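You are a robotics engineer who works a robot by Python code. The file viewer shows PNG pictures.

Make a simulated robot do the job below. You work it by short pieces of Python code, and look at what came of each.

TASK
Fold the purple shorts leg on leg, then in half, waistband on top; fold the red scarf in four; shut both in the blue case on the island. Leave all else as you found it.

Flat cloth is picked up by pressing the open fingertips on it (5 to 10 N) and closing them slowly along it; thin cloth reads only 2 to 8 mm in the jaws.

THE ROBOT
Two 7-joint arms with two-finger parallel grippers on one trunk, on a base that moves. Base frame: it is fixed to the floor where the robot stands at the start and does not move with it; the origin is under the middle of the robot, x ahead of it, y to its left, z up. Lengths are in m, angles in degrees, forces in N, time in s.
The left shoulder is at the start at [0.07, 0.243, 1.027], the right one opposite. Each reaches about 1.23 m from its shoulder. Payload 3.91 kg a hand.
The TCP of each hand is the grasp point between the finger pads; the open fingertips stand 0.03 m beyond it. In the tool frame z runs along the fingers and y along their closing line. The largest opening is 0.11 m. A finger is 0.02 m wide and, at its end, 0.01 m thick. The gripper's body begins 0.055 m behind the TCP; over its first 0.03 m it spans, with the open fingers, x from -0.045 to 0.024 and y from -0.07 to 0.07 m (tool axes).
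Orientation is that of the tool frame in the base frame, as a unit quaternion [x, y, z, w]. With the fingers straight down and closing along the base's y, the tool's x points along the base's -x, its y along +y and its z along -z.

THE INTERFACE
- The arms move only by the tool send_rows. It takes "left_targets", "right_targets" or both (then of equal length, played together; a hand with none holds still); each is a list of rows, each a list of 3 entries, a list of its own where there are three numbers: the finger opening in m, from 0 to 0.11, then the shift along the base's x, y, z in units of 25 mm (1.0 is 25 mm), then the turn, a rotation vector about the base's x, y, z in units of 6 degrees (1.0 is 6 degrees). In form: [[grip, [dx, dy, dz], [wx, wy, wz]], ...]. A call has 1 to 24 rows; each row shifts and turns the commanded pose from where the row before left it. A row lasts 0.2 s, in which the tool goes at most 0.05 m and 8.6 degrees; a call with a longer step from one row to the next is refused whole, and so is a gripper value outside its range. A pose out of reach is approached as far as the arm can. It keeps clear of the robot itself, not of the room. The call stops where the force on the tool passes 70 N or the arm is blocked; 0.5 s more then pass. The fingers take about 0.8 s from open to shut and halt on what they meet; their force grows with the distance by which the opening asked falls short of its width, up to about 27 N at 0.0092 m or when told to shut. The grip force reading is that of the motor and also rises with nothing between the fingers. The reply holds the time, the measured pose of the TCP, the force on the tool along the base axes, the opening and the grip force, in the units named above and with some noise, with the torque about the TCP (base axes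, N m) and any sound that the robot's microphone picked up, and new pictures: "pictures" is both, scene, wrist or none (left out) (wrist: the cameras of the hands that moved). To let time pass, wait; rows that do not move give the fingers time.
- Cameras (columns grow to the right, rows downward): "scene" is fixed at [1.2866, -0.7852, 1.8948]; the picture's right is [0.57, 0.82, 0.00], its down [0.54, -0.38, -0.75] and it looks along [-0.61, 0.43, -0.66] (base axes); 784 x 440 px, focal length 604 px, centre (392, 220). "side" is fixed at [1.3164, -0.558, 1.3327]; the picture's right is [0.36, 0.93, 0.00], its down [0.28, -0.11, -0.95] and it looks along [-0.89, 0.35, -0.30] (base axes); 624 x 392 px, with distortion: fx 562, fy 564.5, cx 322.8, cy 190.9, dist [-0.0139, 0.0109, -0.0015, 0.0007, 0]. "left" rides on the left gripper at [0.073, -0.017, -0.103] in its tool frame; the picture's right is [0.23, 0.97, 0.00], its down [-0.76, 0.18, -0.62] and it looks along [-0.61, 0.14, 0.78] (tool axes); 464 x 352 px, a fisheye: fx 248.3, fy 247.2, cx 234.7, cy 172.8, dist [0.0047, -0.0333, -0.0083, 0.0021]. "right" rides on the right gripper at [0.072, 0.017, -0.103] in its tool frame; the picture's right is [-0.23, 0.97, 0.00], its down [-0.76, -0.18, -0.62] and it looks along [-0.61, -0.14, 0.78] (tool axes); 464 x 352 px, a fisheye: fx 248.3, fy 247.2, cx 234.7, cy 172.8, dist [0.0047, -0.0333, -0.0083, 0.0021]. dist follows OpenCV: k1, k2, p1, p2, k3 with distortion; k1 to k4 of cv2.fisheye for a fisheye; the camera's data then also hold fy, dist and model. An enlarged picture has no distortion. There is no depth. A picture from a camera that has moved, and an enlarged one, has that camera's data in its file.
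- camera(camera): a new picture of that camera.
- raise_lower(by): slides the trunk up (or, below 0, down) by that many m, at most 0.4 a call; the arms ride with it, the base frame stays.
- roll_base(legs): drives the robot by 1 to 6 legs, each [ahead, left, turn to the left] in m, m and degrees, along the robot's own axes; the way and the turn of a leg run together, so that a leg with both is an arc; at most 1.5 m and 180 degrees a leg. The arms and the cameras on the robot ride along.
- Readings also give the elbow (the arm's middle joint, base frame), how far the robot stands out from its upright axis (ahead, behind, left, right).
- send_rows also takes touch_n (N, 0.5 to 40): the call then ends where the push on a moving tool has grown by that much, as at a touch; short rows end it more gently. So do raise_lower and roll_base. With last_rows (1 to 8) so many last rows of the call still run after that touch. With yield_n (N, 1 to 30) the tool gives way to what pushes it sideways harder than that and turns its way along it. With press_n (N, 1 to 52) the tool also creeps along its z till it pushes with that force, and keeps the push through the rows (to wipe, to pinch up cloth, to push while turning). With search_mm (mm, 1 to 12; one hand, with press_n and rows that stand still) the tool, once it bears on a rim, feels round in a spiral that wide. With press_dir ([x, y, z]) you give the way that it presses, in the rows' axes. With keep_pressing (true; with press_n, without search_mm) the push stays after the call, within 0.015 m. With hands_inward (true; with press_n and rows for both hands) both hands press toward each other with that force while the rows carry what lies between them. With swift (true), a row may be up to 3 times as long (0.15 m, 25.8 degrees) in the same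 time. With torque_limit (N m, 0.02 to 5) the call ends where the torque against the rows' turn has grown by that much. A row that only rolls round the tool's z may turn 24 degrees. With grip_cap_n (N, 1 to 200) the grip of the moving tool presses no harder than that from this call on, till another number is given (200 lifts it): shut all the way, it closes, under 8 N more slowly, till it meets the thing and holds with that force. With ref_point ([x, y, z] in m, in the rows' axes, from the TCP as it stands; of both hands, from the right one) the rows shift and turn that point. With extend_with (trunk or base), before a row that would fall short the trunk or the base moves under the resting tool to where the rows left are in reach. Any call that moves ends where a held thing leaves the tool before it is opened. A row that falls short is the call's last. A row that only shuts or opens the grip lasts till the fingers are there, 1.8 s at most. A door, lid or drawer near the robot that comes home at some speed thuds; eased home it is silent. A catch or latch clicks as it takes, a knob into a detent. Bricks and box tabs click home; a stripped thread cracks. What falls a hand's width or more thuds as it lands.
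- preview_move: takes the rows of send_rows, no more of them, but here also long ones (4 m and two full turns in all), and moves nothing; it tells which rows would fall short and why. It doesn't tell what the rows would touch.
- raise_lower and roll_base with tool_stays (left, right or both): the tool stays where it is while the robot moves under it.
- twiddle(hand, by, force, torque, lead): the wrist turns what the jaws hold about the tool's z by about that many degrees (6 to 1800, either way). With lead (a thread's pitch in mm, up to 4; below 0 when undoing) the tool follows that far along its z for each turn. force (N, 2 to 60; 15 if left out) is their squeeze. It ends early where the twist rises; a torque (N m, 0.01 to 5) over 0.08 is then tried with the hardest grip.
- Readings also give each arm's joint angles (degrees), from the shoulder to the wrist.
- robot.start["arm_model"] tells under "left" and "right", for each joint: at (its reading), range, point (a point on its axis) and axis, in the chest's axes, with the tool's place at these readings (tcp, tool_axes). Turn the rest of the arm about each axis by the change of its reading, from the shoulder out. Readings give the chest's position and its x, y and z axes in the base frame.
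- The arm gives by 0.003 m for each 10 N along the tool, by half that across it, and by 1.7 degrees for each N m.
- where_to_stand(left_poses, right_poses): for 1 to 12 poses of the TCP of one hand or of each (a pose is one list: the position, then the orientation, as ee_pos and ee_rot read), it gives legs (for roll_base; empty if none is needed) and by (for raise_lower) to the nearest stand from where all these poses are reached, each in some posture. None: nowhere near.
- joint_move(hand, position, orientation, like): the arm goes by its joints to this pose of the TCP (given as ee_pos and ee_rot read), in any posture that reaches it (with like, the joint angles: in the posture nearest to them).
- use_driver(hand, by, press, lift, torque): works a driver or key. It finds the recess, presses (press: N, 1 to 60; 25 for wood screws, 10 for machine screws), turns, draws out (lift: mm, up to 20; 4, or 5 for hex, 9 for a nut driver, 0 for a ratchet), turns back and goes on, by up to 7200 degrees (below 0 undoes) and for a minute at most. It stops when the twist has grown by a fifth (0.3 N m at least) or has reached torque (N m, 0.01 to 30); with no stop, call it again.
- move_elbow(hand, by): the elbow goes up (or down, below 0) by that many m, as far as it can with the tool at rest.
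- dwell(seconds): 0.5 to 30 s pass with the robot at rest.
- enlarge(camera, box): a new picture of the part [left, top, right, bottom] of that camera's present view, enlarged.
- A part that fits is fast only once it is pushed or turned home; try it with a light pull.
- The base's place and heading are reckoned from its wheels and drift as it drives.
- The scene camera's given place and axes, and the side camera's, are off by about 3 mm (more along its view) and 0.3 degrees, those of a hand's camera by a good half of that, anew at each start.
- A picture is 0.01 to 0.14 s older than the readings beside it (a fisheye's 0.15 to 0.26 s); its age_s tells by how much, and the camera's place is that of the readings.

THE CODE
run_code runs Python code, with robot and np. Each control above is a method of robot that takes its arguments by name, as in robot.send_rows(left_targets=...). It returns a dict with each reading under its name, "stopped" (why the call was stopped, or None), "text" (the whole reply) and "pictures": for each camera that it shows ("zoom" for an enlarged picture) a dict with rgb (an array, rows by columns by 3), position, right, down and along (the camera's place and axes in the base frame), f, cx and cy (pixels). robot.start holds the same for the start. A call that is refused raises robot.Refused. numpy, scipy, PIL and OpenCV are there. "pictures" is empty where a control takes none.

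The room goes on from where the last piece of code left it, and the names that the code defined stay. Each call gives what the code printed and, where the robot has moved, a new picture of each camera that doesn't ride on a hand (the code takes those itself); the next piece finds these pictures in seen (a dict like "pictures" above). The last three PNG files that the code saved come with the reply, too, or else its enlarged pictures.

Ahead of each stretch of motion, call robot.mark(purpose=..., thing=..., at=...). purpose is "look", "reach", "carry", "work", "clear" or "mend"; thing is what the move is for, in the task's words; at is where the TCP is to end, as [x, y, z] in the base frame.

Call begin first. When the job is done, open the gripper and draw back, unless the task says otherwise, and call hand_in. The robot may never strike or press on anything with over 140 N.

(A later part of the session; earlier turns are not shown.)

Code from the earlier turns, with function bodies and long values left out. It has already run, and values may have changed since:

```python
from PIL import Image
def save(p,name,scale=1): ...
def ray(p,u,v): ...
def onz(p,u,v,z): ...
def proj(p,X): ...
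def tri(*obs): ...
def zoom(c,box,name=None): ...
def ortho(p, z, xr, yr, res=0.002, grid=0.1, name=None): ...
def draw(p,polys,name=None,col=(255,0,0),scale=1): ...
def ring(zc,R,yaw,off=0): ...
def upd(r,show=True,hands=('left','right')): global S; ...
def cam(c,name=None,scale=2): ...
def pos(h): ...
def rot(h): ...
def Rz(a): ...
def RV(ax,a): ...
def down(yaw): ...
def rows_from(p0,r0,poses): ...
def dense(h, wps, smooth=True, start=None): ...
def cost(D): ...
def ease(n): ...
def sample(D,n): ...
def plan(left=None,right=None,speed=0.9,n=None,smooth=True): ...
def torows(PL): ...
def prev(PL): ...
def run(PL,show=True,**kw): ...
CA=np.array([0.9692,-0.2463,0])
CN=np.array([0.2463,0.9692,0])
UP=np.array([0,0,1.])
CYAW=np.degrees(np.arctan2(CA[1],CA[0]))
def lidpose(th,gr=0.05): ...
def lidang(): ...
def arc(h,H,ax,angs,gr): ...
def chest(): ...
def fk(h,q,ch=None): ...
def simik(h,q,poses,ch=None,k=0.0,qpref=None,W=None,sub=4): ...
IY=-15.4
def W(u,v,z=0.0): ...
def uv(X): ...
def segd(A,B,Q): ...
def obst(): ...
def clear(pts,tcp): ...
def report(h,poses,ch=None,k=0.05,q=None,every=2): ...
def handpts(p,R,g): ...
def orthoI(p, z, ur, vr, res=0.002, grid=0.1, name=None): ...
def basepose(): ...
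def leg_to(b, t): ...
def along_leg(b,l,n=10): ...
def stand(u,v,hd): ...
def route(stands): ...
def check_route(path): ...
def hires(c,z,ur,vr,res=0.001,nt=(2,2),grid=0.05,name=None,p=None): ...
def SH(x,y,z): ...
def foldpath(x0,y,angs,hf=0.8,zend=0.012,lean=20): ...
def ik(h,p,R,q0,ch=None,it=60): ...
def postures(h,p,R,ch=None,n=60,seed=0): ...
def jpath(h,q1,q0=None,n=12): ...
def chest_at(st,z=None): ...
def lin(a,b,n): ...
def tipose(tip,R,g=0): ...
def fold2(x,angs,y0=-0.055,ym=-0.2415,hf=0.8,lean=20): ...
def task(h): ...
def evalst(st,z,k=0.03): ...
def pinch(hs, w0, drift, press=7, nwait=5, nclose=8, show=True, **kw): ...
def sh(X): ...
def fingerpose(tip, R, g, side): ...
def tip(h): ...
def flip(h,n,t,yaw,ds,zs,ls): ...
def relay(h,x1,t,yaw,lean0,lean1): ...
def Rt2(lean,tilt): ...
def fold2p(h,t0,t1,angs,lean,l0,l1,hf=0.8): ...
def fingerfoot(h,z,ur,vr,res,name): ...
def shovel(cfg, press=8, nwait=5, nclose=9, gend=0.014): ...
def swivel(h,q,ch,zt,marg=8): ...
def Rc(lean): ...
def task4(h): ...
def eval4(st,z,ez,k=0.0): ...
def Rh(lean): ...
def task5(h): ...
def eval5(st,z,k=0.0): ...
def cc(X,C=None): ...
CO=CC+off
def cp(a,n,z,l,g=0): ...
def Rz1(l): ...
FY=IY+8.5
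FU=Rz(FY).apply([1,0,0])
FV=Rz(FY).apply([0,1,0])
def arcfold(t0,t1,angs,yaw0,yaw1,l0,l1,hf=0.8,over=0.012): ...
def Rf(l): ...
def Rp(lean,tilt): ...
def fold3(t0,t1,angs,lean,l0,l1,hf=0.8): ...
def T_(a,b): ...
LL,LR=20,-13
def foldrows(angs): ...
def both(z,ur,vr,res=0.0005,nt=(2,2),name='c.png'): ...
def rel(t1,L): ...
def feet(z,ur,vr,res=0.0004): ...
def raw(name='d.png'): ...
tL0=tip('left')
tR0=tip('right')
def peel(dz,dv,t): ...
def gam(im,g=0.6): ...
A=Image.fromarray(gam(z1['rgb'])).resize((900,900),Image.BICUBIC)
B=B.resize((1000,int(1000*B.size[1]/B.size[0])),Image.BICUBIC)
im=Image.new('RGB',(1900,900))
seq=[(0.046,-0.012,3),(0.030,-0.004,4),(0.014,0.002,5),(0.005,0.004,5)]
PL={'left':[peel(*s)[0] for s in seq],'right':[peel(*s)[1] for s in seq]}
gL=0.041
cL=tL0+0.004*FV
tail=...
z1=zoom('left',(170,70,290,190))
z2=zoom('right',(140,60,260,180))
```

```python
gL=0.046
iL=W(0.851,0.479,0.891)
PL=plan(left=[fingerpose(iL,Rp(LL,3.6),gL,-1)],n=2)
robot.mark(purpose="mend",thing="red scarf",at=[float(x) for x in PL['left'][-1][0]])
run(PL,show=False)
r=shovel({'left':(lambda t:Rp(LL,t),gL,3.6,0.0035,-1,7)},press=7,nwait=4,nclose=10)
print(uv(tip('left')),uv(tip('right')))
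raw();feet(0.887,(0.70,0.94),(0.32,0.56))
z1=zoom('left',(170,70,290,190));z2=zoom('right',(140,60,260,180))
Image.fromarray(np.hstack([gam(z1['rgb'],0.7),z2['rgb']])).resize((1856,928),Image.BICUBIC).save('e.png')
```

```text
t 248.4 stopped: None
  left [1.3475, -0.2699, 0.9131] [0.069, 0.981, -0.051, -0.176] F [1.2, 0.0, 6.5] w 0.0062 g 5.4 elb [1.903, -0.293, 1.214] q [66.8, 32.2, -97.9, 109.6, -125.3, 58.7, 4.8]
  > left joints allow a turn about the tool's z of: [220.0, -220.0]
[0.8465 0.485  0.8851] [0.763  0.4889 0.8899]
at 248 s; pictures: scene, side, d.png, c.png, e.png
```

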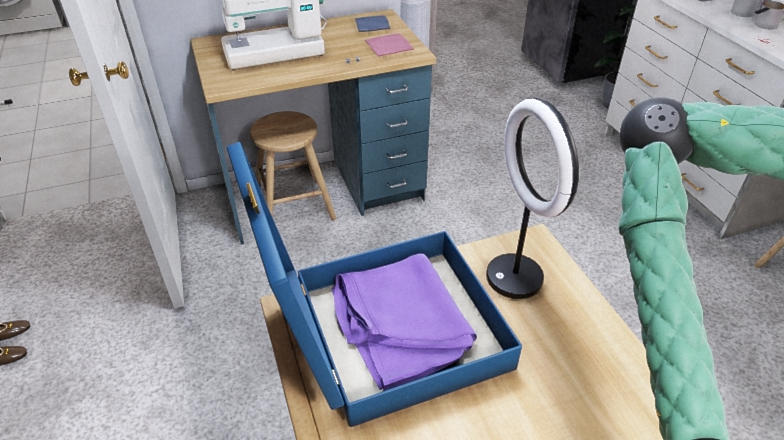

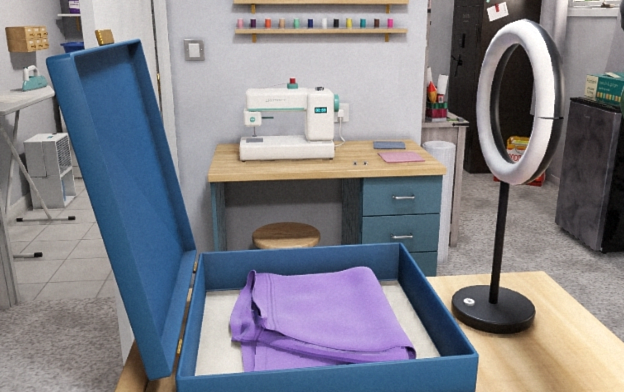

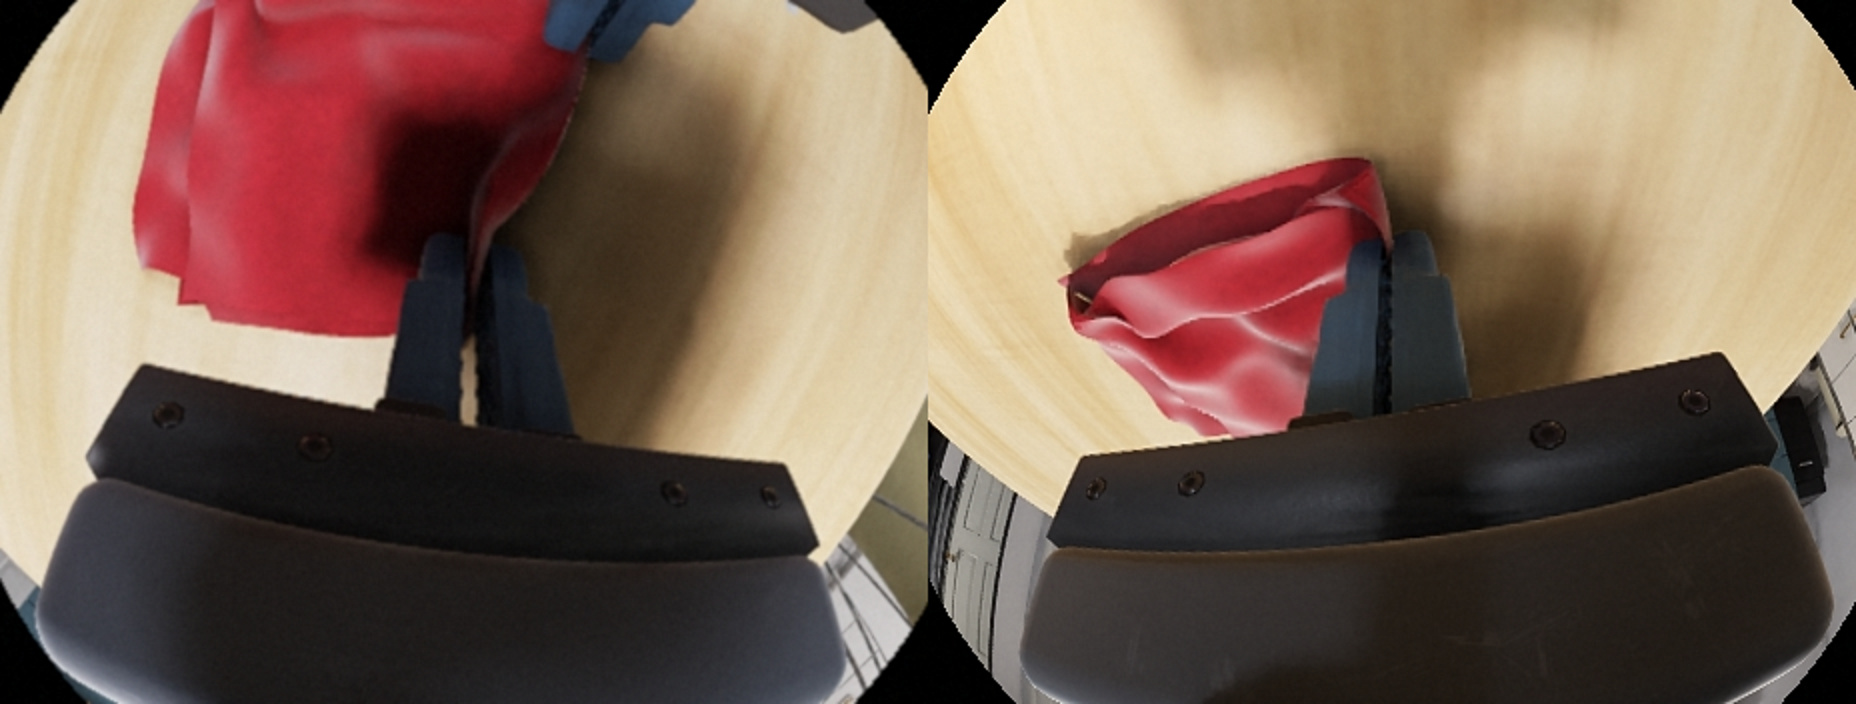

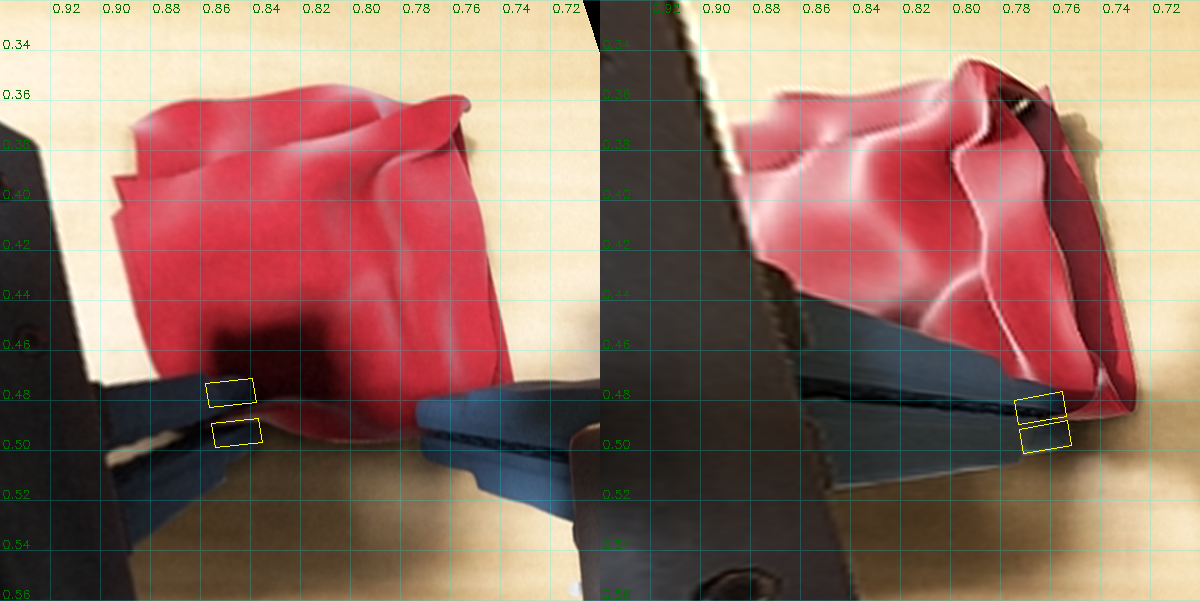

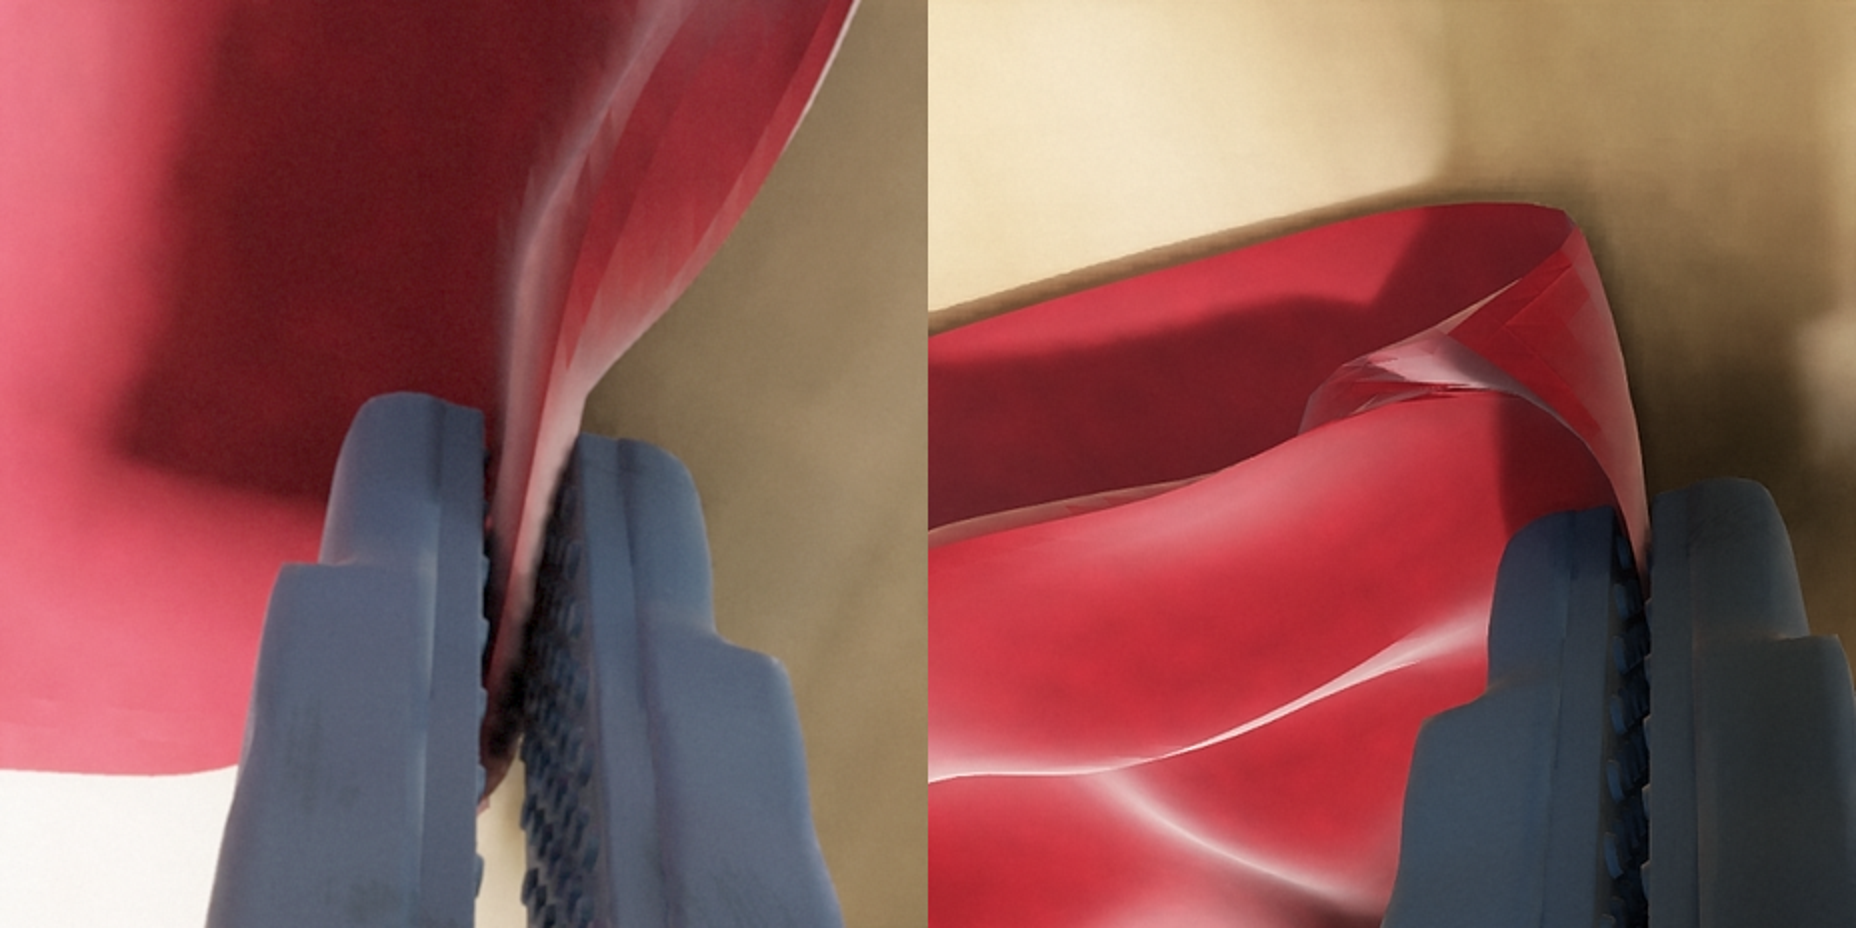

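```python
print(r['text'])
r=upd(robot.send_rows(left_targets=[[0.0,[0,0,0],[0,0,0]]]*2),True,('left','right'))
z1=zoom('left',(170,70,290,190));z2=zoom('left',(200,130,260,190))
Image.fromarray(np.hstack([gam(z1['rgb'],0.7),gam(z2['rgb'],0.6)])).resize((1856,928),Image.BICUBIC).save('e.png')
```

```text
t: 248.4
left_ee_pos: [1.3475, -0.2699, 0.9131]
left_ee_rot: [0.069, 0.981, -0.051, -0.176]
left_contact_force: [1.2, 0.0, 6.5]
left_mean force: [0.93, -0.23, 7.08]
left_torque: [0.2, 0.08, -0.1]
left_width: 0.0062
left_grip_force: 5.4
left_joint angles: [66.8, 32.2, -97.9, 109.6, -125.3, 58.7, 4.8]
left_elbow: [1.903, -0.293, 1.214]
right_ee_pos: [1.2509, -0.243, 0.919]
right_ee_rot: [0.054, 0.991, -0.048, 0.112]
right_contact_force: [0.7, 0.3, 0.5]
right_mean force: [0.85, 0.22, 0.54]
right_torque: [-0.09, -0.02, -0.02]
right_width: 0.0019
right_grip_force: 27.2
right_joint angles: [85.0, 43.2, -118.4, 111.5, 75.3, -48.2, -29.5]
right_elbow: [0.875, 0.064, 1.353]
left joints allow a turn about the tool's z of: [220.0, -220.0]
trunk travel left (down, up): [-0.851, 0.089]
robot x, y, heading: [1.581, 0.3422, -108.1]
stands out: [0.72, 0.27, 0.58, 0.68]
chest position: [1.5784, 0.3305, 1.4062]
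chest axes: [[-0.3079, -0.9514, -0.0092], [0.9514, -0.3079, 0.0009], [-0.0037, -0.0085, 1.0]]
t 248.9 stopped: None
  left [1.3476, -0.2699, 0.9131] [0.069, 0.981, -0.051, -0.176] F [1.0, -0.2, 7.4] w 0.0062 g 5.6 elb [1.903, -0.293, 1.214] q [66.7, 32.2, -97.9, 109.6, -125.4, 58.6, 4.8]
  right [1.251, -0.2428, 0.9192] [0.054, 0.991, -0.048, 0.112] F [1.0, 0.1, 0.5] w 0.0019 g 27.1 elb [0.875, 0.064, 1.353] q [85.0, 43.2, -118.4, 111.5, 75.3, -48.2, -29.5]
  > left joints allow a turn about the tool's z of: [220.0, -220.0]
at 249 s; pictures: scene, side, e.png
```

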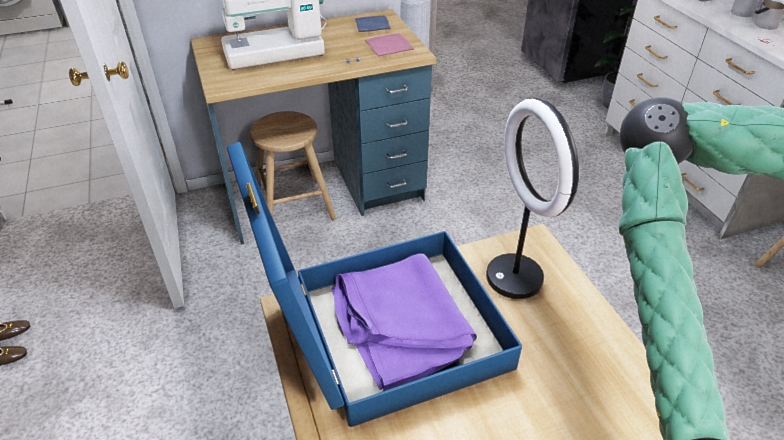

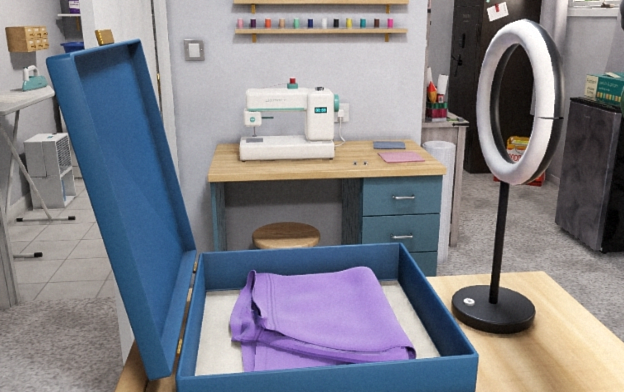

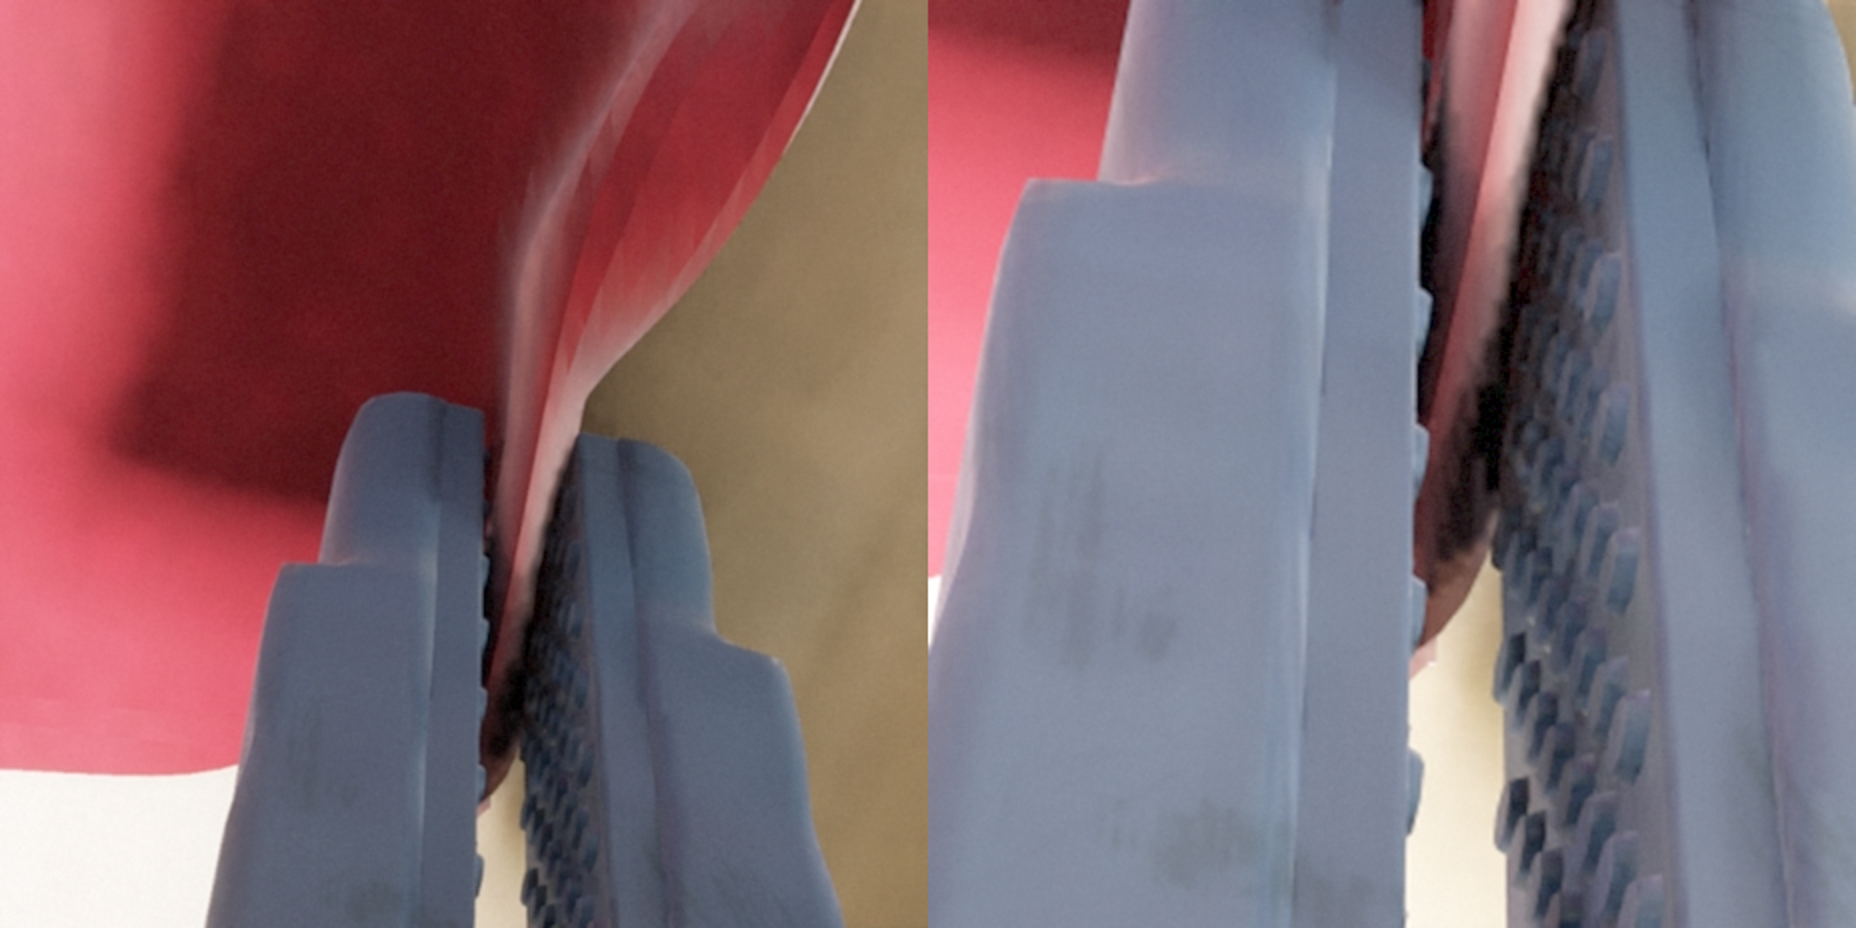

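```python
r=upd(robot.send_rows(left_targets=[[0.0,[0,0,0],[0,0,0]]]*3,grip_cap_n=22),True,('left','right'))
z1=zoom('left',(170,70,290,190));z2=zoom('left',(200,130,260,190))
Image.fromarray(np.hstack([gam(z1['rgb'],0.7),gam(z2['rgb'],0.6)])).resize((1856,928),Image.BICUBIC).save('e.png')
```

```text
t 249.6 stopped: None
  left [1.3475, -0.2698, 0.913] [0.07, 0.98, -0.051, -0.177] F [1.3, 0.2, 8.5] w 0.0041 g 20.6 elb [1.903, -0.293, 1.214] q [66.7, 32.2, -97.9, 109.6, -125.4, 58.5, 4.7]
  right [1.2509, -0.2429, 0.9191] [0.054, 0.991, -0.048, 0.112] F [0.9, 0.2, 0.5] w 0.0019 g 26.8 elb [0.875, 0.064, 1.353] q [85.0, 43.2, -118.4, 111.5, 75.3, -48.2, -29.5]
  > left joints allow a turn about the tool's z of: [220.0, -220.0]
at 250 s; pictures: scene, side, e.png
```

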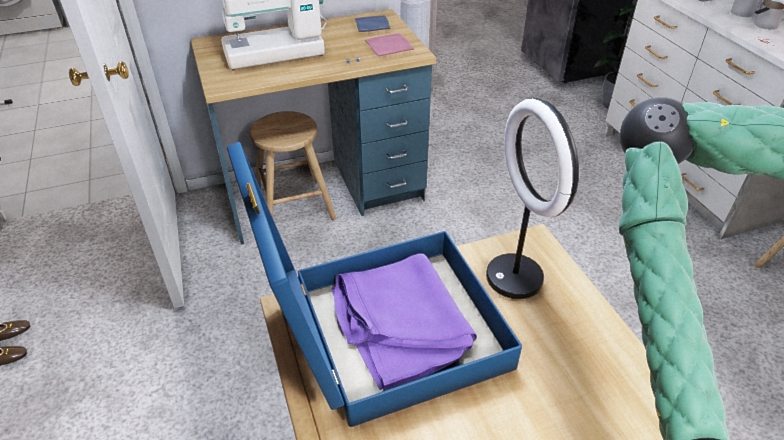

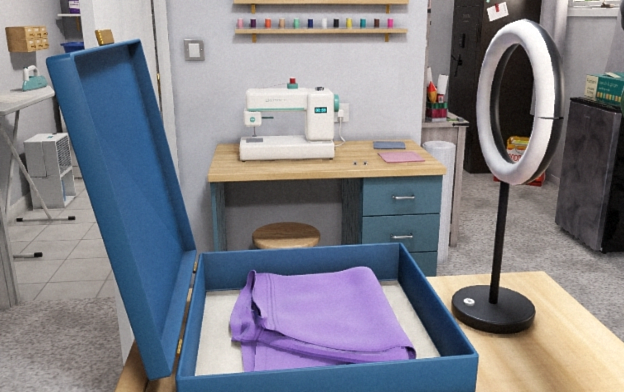

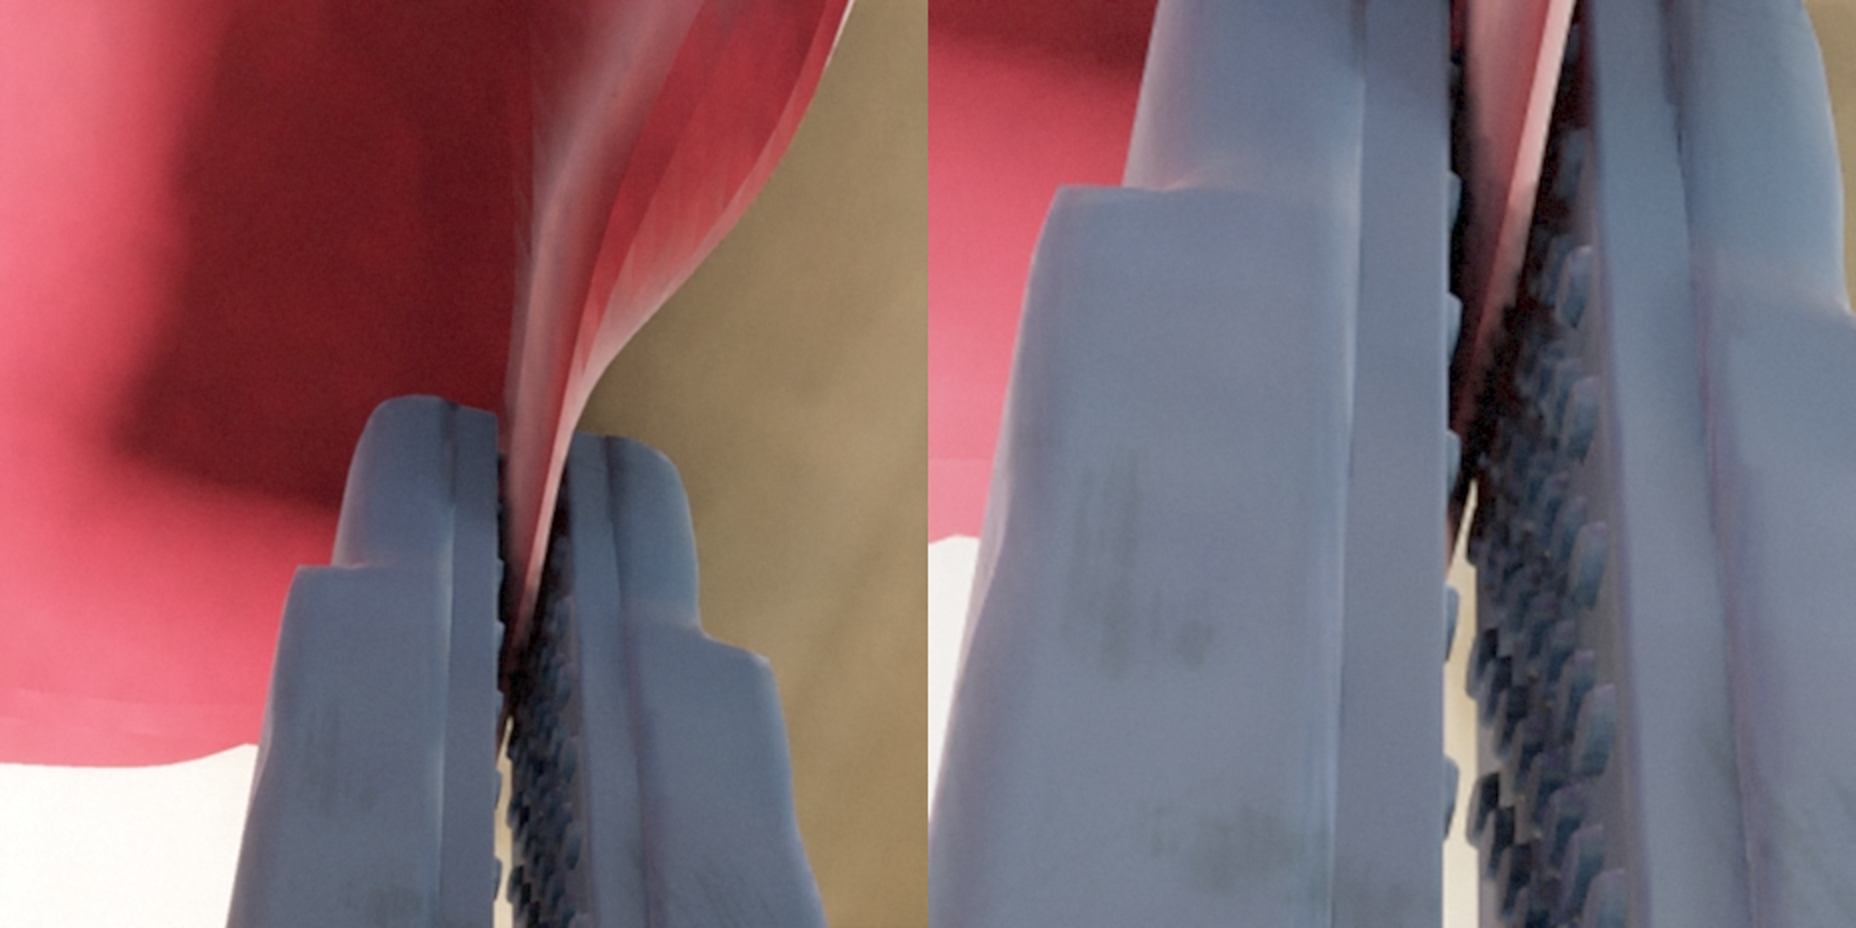

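```python
tL0=tip('left');tR0=tip('right')
d=tL0-tR0;print(d@FU,d@FV)
def Rq(yaw,lean,tilt): return Rz(yaw)*RV([1,0,0],-tilt)*RV([0,1,0],lean)*down(0)
SP,DD=0.0815,0.016
def pair(c,yaw,phi,tilt,gl=0,gr=0):
    # c: right tips; phi: 0 lying, 90 hanging
    eu=Rz(yaw).apply([1,0,0]);ev=Rz(yaw).apply([0,1,0]);f=np.radians(phi)
    return tipose(c+SP*eu-DD*(np.cos(f)*ev+np.sin(f)*UP),Rq(yaw,LL,tilt),gl),tipose(c,Rq(yaw,LR,tilt),gr)
b=basepose();hug=stand(0.155,1.125,-90)
def tohere(X,frm=hug): return Rz(b[2]-frm[2]).apply(X-np.array([frm[0],frm[1],0]))+np.array([b[0],b[1],0])
top=tohere(CO-0.075*CA-0.005*CN+1.315*UP);yawt=CYAW+(b[2]-hug[2]);print(uv(top),yawt-IY)
way=[pair(tR0+0.02*UP-0.004*FV,FY,12,4),pair(tR0+0.06*UP-0.022*FV,FY,35,2),pair(tR0+0.11*UP-0.065*FV,FY,65,0),pair(tR0+0.17*UP-0.10*FV,FY-2,90,0),pair((tR0+0.17*UP-0.10*FV+top)/2,(FY+yawt)/2-1,90,0),pair(top,yawt,90,0)]
PL=plan(left=[w[0] for w in way],right=[w[1] for w in way],speed=0.8)
print(prev(PL)['text'])
sim={h:report(h,PL[h],k=0,every=4) for h in PL}
```

```text
0.0820057798338702 -0.016205132367472102
[0.8213 0.2858 1.315 ] -1.5585829383736627
n 14 every row is in reach
every row is in reach
0 [  68.   32.  -97.  109. -122.   59.    3.] elb [1.4  0.61 1.22] err 0.0 0.0 {'ring': np.float64(0.593), 'lid': np.float64(0.591)}
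4 [  76.   33.  -91.  104. -101.   65.   -9.] elb [1.4  0.58 1.29] err 0.0 0.0 {'ring': np.float64(0.591), 'lid': np.float64(0.568)}
8 [ 83.  33. -86.  98. -89.  73. -20.] elb [1.4  0.57 1.35] err 0.0 0.0 {'ring': np.float64(0.624), 'lid': np.float64(0.567)}
12 [ 90.  31. -81.  89. -80.  82. -30.] elb [1.39 0.56 1.41] err 0.0 0.0 {'ring': np.float64(0.68), 'lid': np.float64(0.571)}
13 [ 91.  30. -81.  88. -79.  83. -32.] elb [1.38 0.56 1.42] err 0.0 0.0 {'ring': np.float64(0.687), 'lid': np.float64(0.572)}
0 [  86.   43. -118.  111.   79.  -49.  -32.] elb [0.31 0.68 1.36] err 0.0 0.0 {'ring': np.float64(0.092), 'lid': np.float64(0.48)}
4 [  93.   41. -112.  104.   96.  -59.  -40.] elb [0.33 0.66 1.42] err 0.0 0.0 {'ring': np.float64(0.124), 'lid': np.float64(0.444)}
8 [ 100.   37. -107.   98.  105.  -68.  -39.] elb [0.36 0.65 1.48] err 0.0 0.0 {'ring': np.float64(0.176), 'lid': np.float64(0.438)}
12 [ 107.   32. -103.   88.  112.  -76.  -38.] elb [0.4  0.63 1.54] err 0.0 0.0 {'ring': np.float64(0.239), 'lid': np.float64(0.456)}
13 [ 107.   32. -102.   87.  113.  -77.  -38.] elb [0.41 0.63 1.54] err 0.0 0.0 {'ring': np.float64(0.246), 'lid': np.float64(0.458)}
at 250 s; pictures: scene, side
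```

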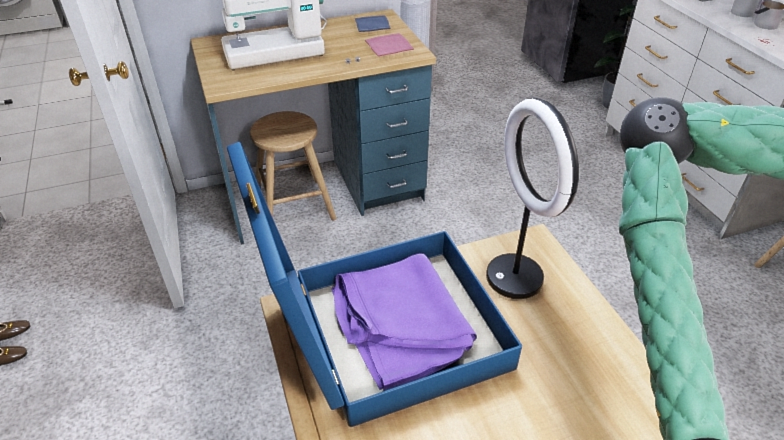

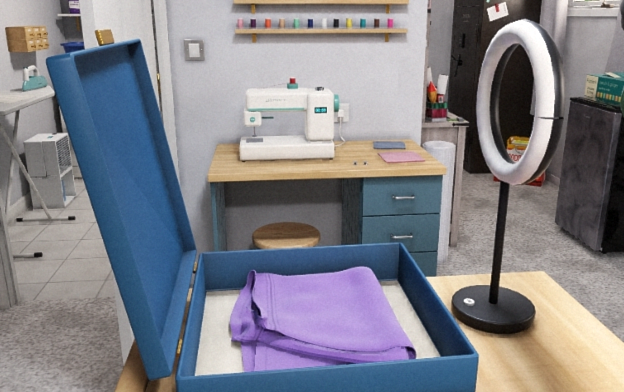

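```python
robot.mark(purpose="carry",thing="red scarf",at=[float(x) for x in PL['right'][-1][0]])
# slower while the far end is still on the island
w1=way[:4];w2=way[4:]
P1=plan(left=[w[0] for w in way],right=[w[1] for w in way],n=17)
print([round(float(p[0][2]),3) for p in P1['right']])
run(P1)
raw();
legs,path=route([hug]);legs=[[float(x) for x in l] for l in legs];print(legs);check_route(path)
```

```text
[0.931, 0.954, 0.981, 1.006, 1.03, 1.056, 1.083, 1.111, 1.14, 1.168, 1.196, 1.225, 1.253, 1.282, 1.31, 1.333, 1.344]
t 254.2 stopped: None
  left [1.3488, -0.4844, 1.3247] [0.143, 0.975, 0.027, -0.17] F [0.2, -1.1, 0.3] w 0.0037 g 19.4 elb [1.883, -0.333, 1.424] q [91.3, 31.4, -80.3, 89.4, -79.4, 83.0, -30.5]
  right [1.2549, -0.4555, 1.3449] [0.147, 0.983, -0.016, 0.111] F [0.8, 0.4, 0.1] w 0.0019 g 26.7 elb [0.948, -0.006, 1.549] q [108.2, 31.9, -102.3, 88.7, 112.7, -77.3, -37.1]
  > left joints allow a turn about the tool's z of: [140.0, -210.0]
  > right joints allow a turn about the tool's z of: [230.0, -130.0]
[[0.0352, -0.7631, 2.7]]
[0.77 1.14] -92 gap 0.13 [np.float64(0.455), np.float64(0.18)] elbows [[1.25, 0.57], [0.26, 0.62]]
[0.61 1.14] -92 gap 0.13 [np.float64(0.341), np.float64(0.16)] elbows [[1.1, 0.57], [0.11, 0.62]]
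[0.46 1.14] -91 gap 0.13 [np.float64(0.252), np.float64(0.168)] elbows [[0.95, 0.57], [-0.04, 0.61]]
[0.31 1.13] -91 gap 0.12 [np.float64(0.211), np.float64(0.208)] elbows [[0.8, 0.57], [-0.19, 0.6]]
[0.16 1.12] -90 gap 0.12 [np.float64(0.209), np.float64(0.218)] elbows [[0.66, 0.57], [-0.33, 0.59]]
at 255 s; pictures: scene, side, d.png
```

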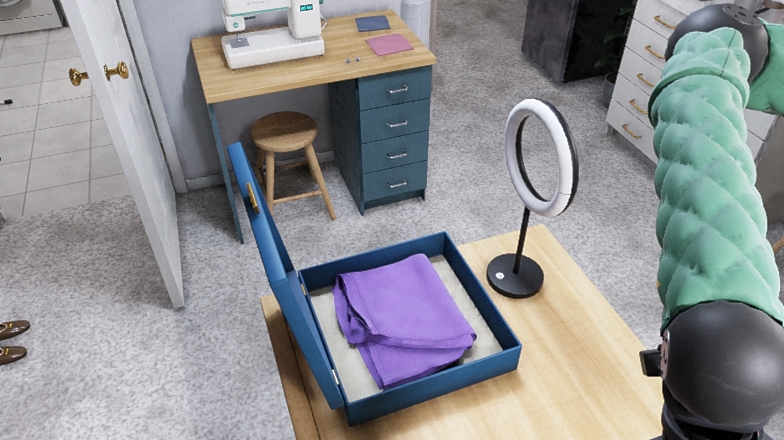

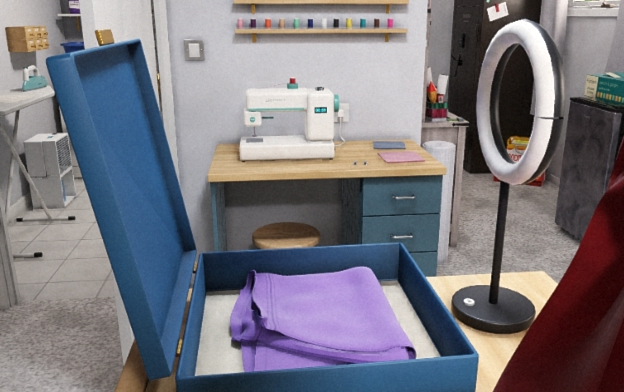

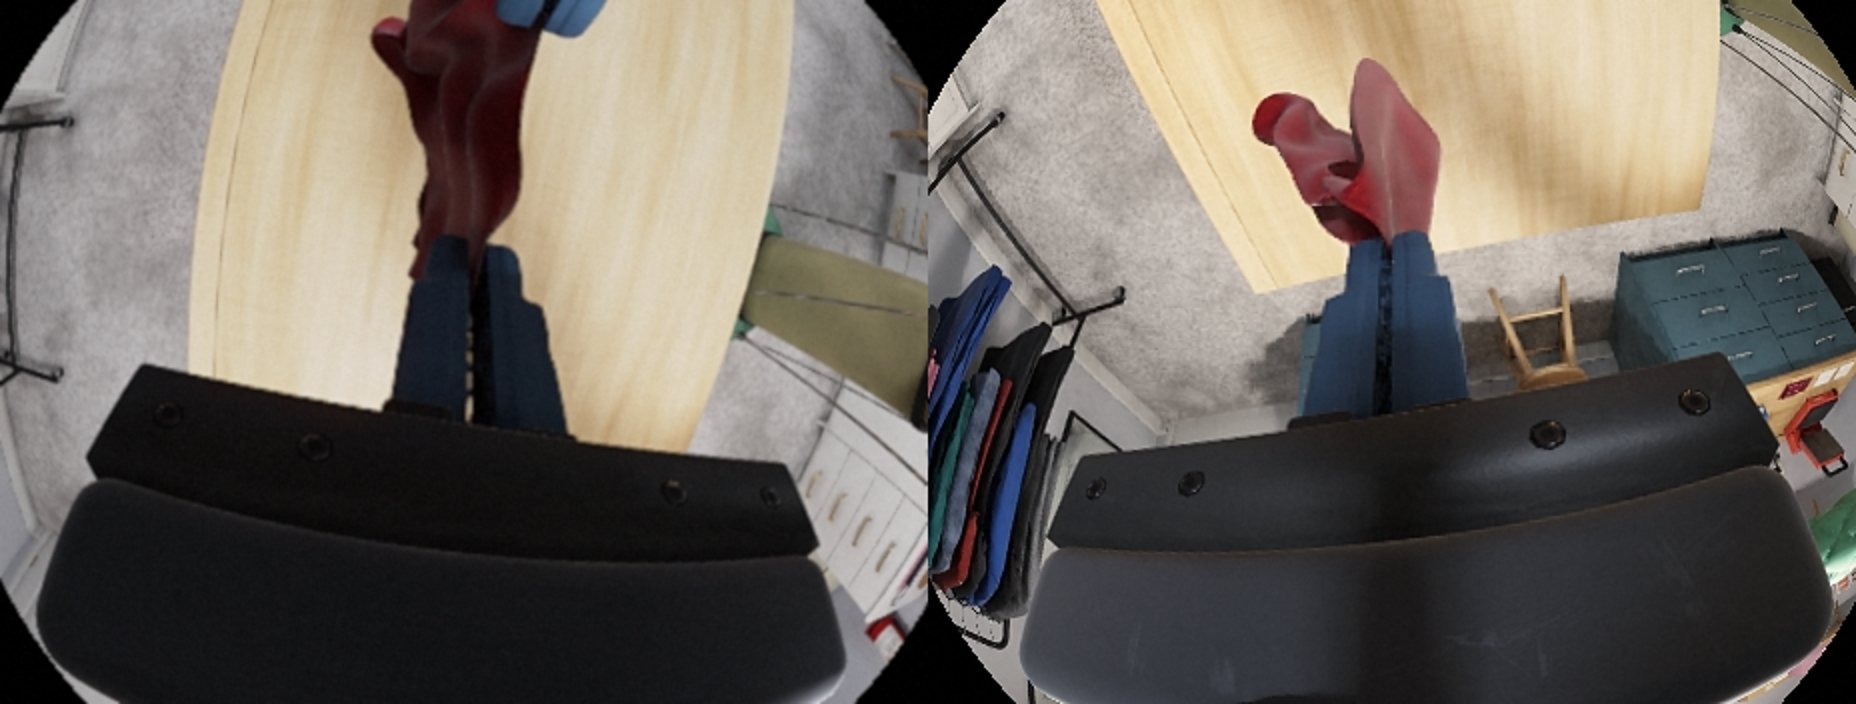

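```python
robot.mark(purpose="carry",thing="red scarf",at=[float(x) for x in CO-0.075*CA-0.005*CN+1.345*UP])
r=upd(robot.roll_base(legs=legs),True,('left','right'))
b=basepose();print(uv([b[0],b[1],0]),b[2]-IY, cc(tip('left'),CO),cc(tip('right'),CO))
a_,b_=raw();
```

```text
t 259.9 stopped: None
  left [0.6413, -0.3163, 1.3252] [0.118, 0.978, 0.022, -0.171] F [0.1, -1.1, 0.7] w 0.0037 g 19.6 elb [1.166, -0.136, 1.424] q [91.3, 31.4, -80.3, 89.3, -79.3, 83.0, -30.6]
  right [0.5453, -0.2919, 1.3451] [0.121, 0.986, -0.013, 0.112] F [1.0, 0.5, 0.0] w 0.0019 g 27.2 elb [0.214, 0.141, 1.549] q [108.2, 31.9, -102.3, 88.7, 112.7, -77.3, -37.1]
[0.1485 1.1173 0.    ] -89.69999999999999 [ 0.0041 -0.0141  1.297 ] [-0.078  -0.014   1.3159]
at 261 s; pictures: scene, side, d.png
```

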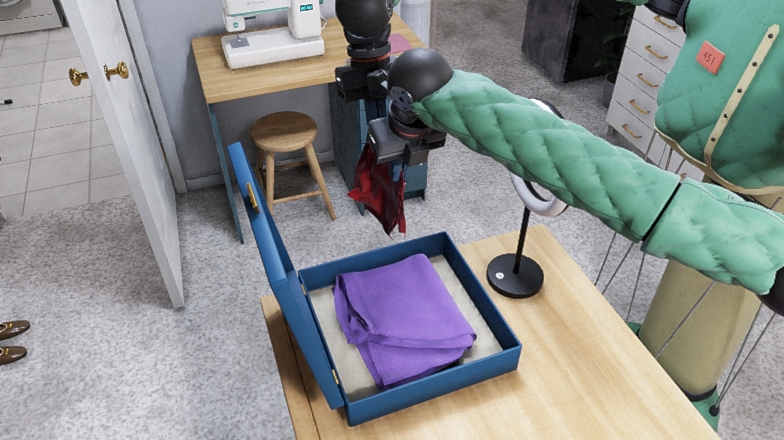

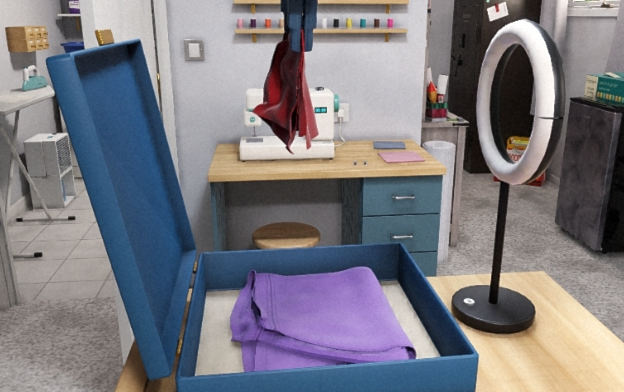

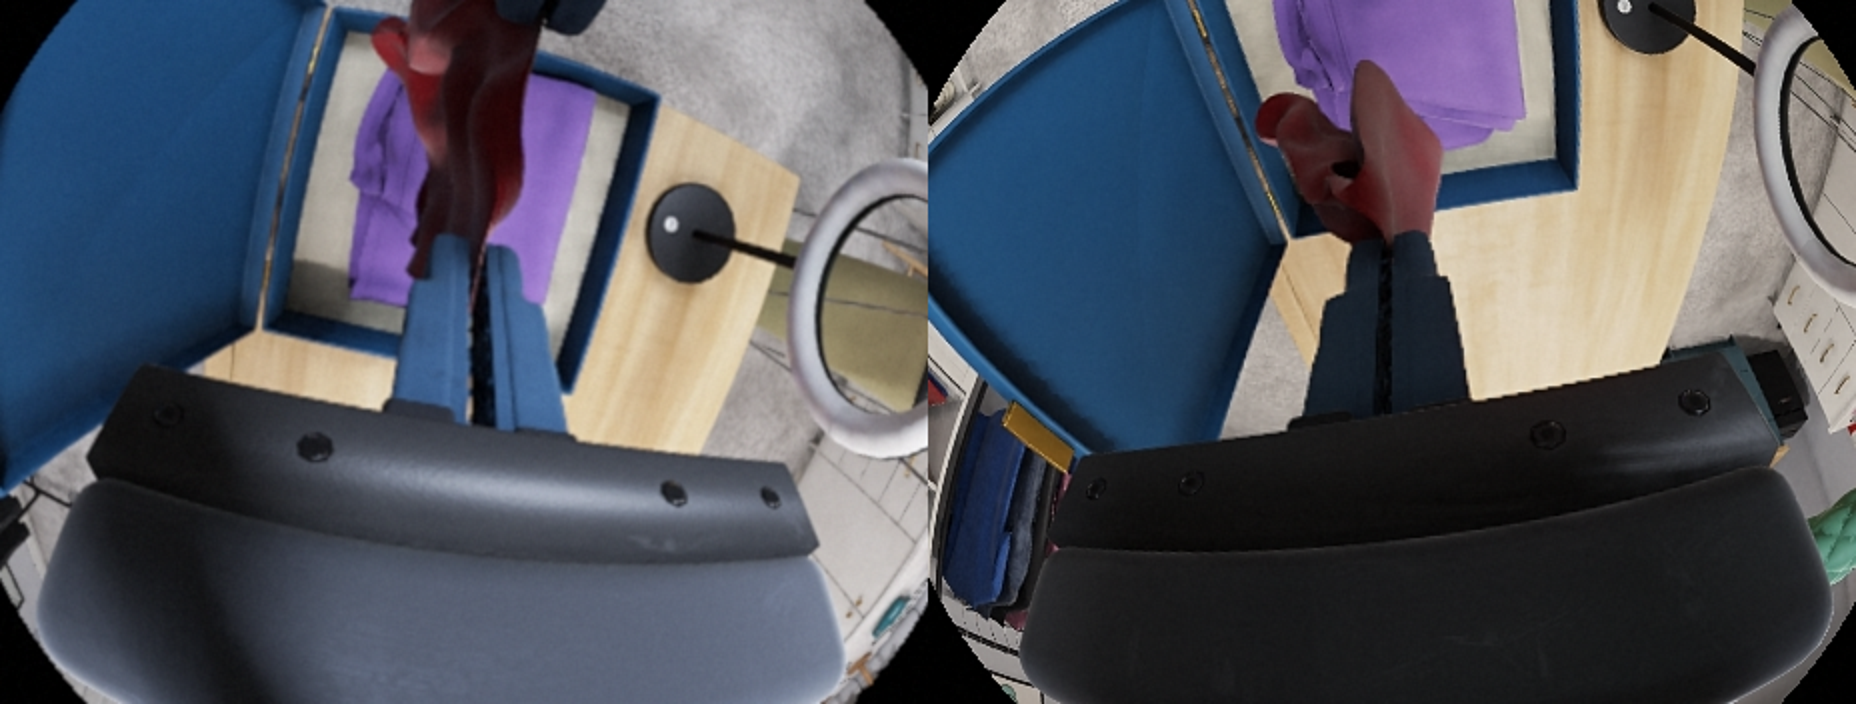

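```python
for nm,p,q in[('L -a+n',a_,(660/2,96/2)),('L +a-n',a_,(265/2,329/2)),('L +a+n',a_,(571/2,394/2)),('L -a-n',a_,(333/2,8/2)),('R +a+n',b_,((1578-928)/2,189/2)),('R +a-n',b_,((1290-928)/2,238/2))]:
    print(nm,cc(onz(p,*q,0.956),CO))
s1=zoom('side',(210,0,380,170));s2=zoom('scene',(320,110,450,240))
A=Image.fromarray(gam(s1['rgb'],0.7)).resize((900,900),Image.BICUBIC);B=Image.fromarray(gam(s2['rgb'],0.7)).resize((900,900),Image.BICUBIC)
Image.fromarray(np.hstack([A,B])).save('e.png')
print(s1['rgb'].shape,s2['rgb'].shape)
```

```text
L -a+n [-0.1715  0.1798  0.956 ]
L +a-n [ 0.164  -0.1728  0.956 ]
L +a+n [0.1737 0.171  0.956 ]
L -a-n [-0.1797 -0.1668  0.956 ]
R +a+n [0.1698 0.1704 0.956 ]
R +a-n [ 0.1597 -0.1804  0.956 ]
(388, 624, 3) (440, 784, 3)
at 261 s; pictures: e.png
```

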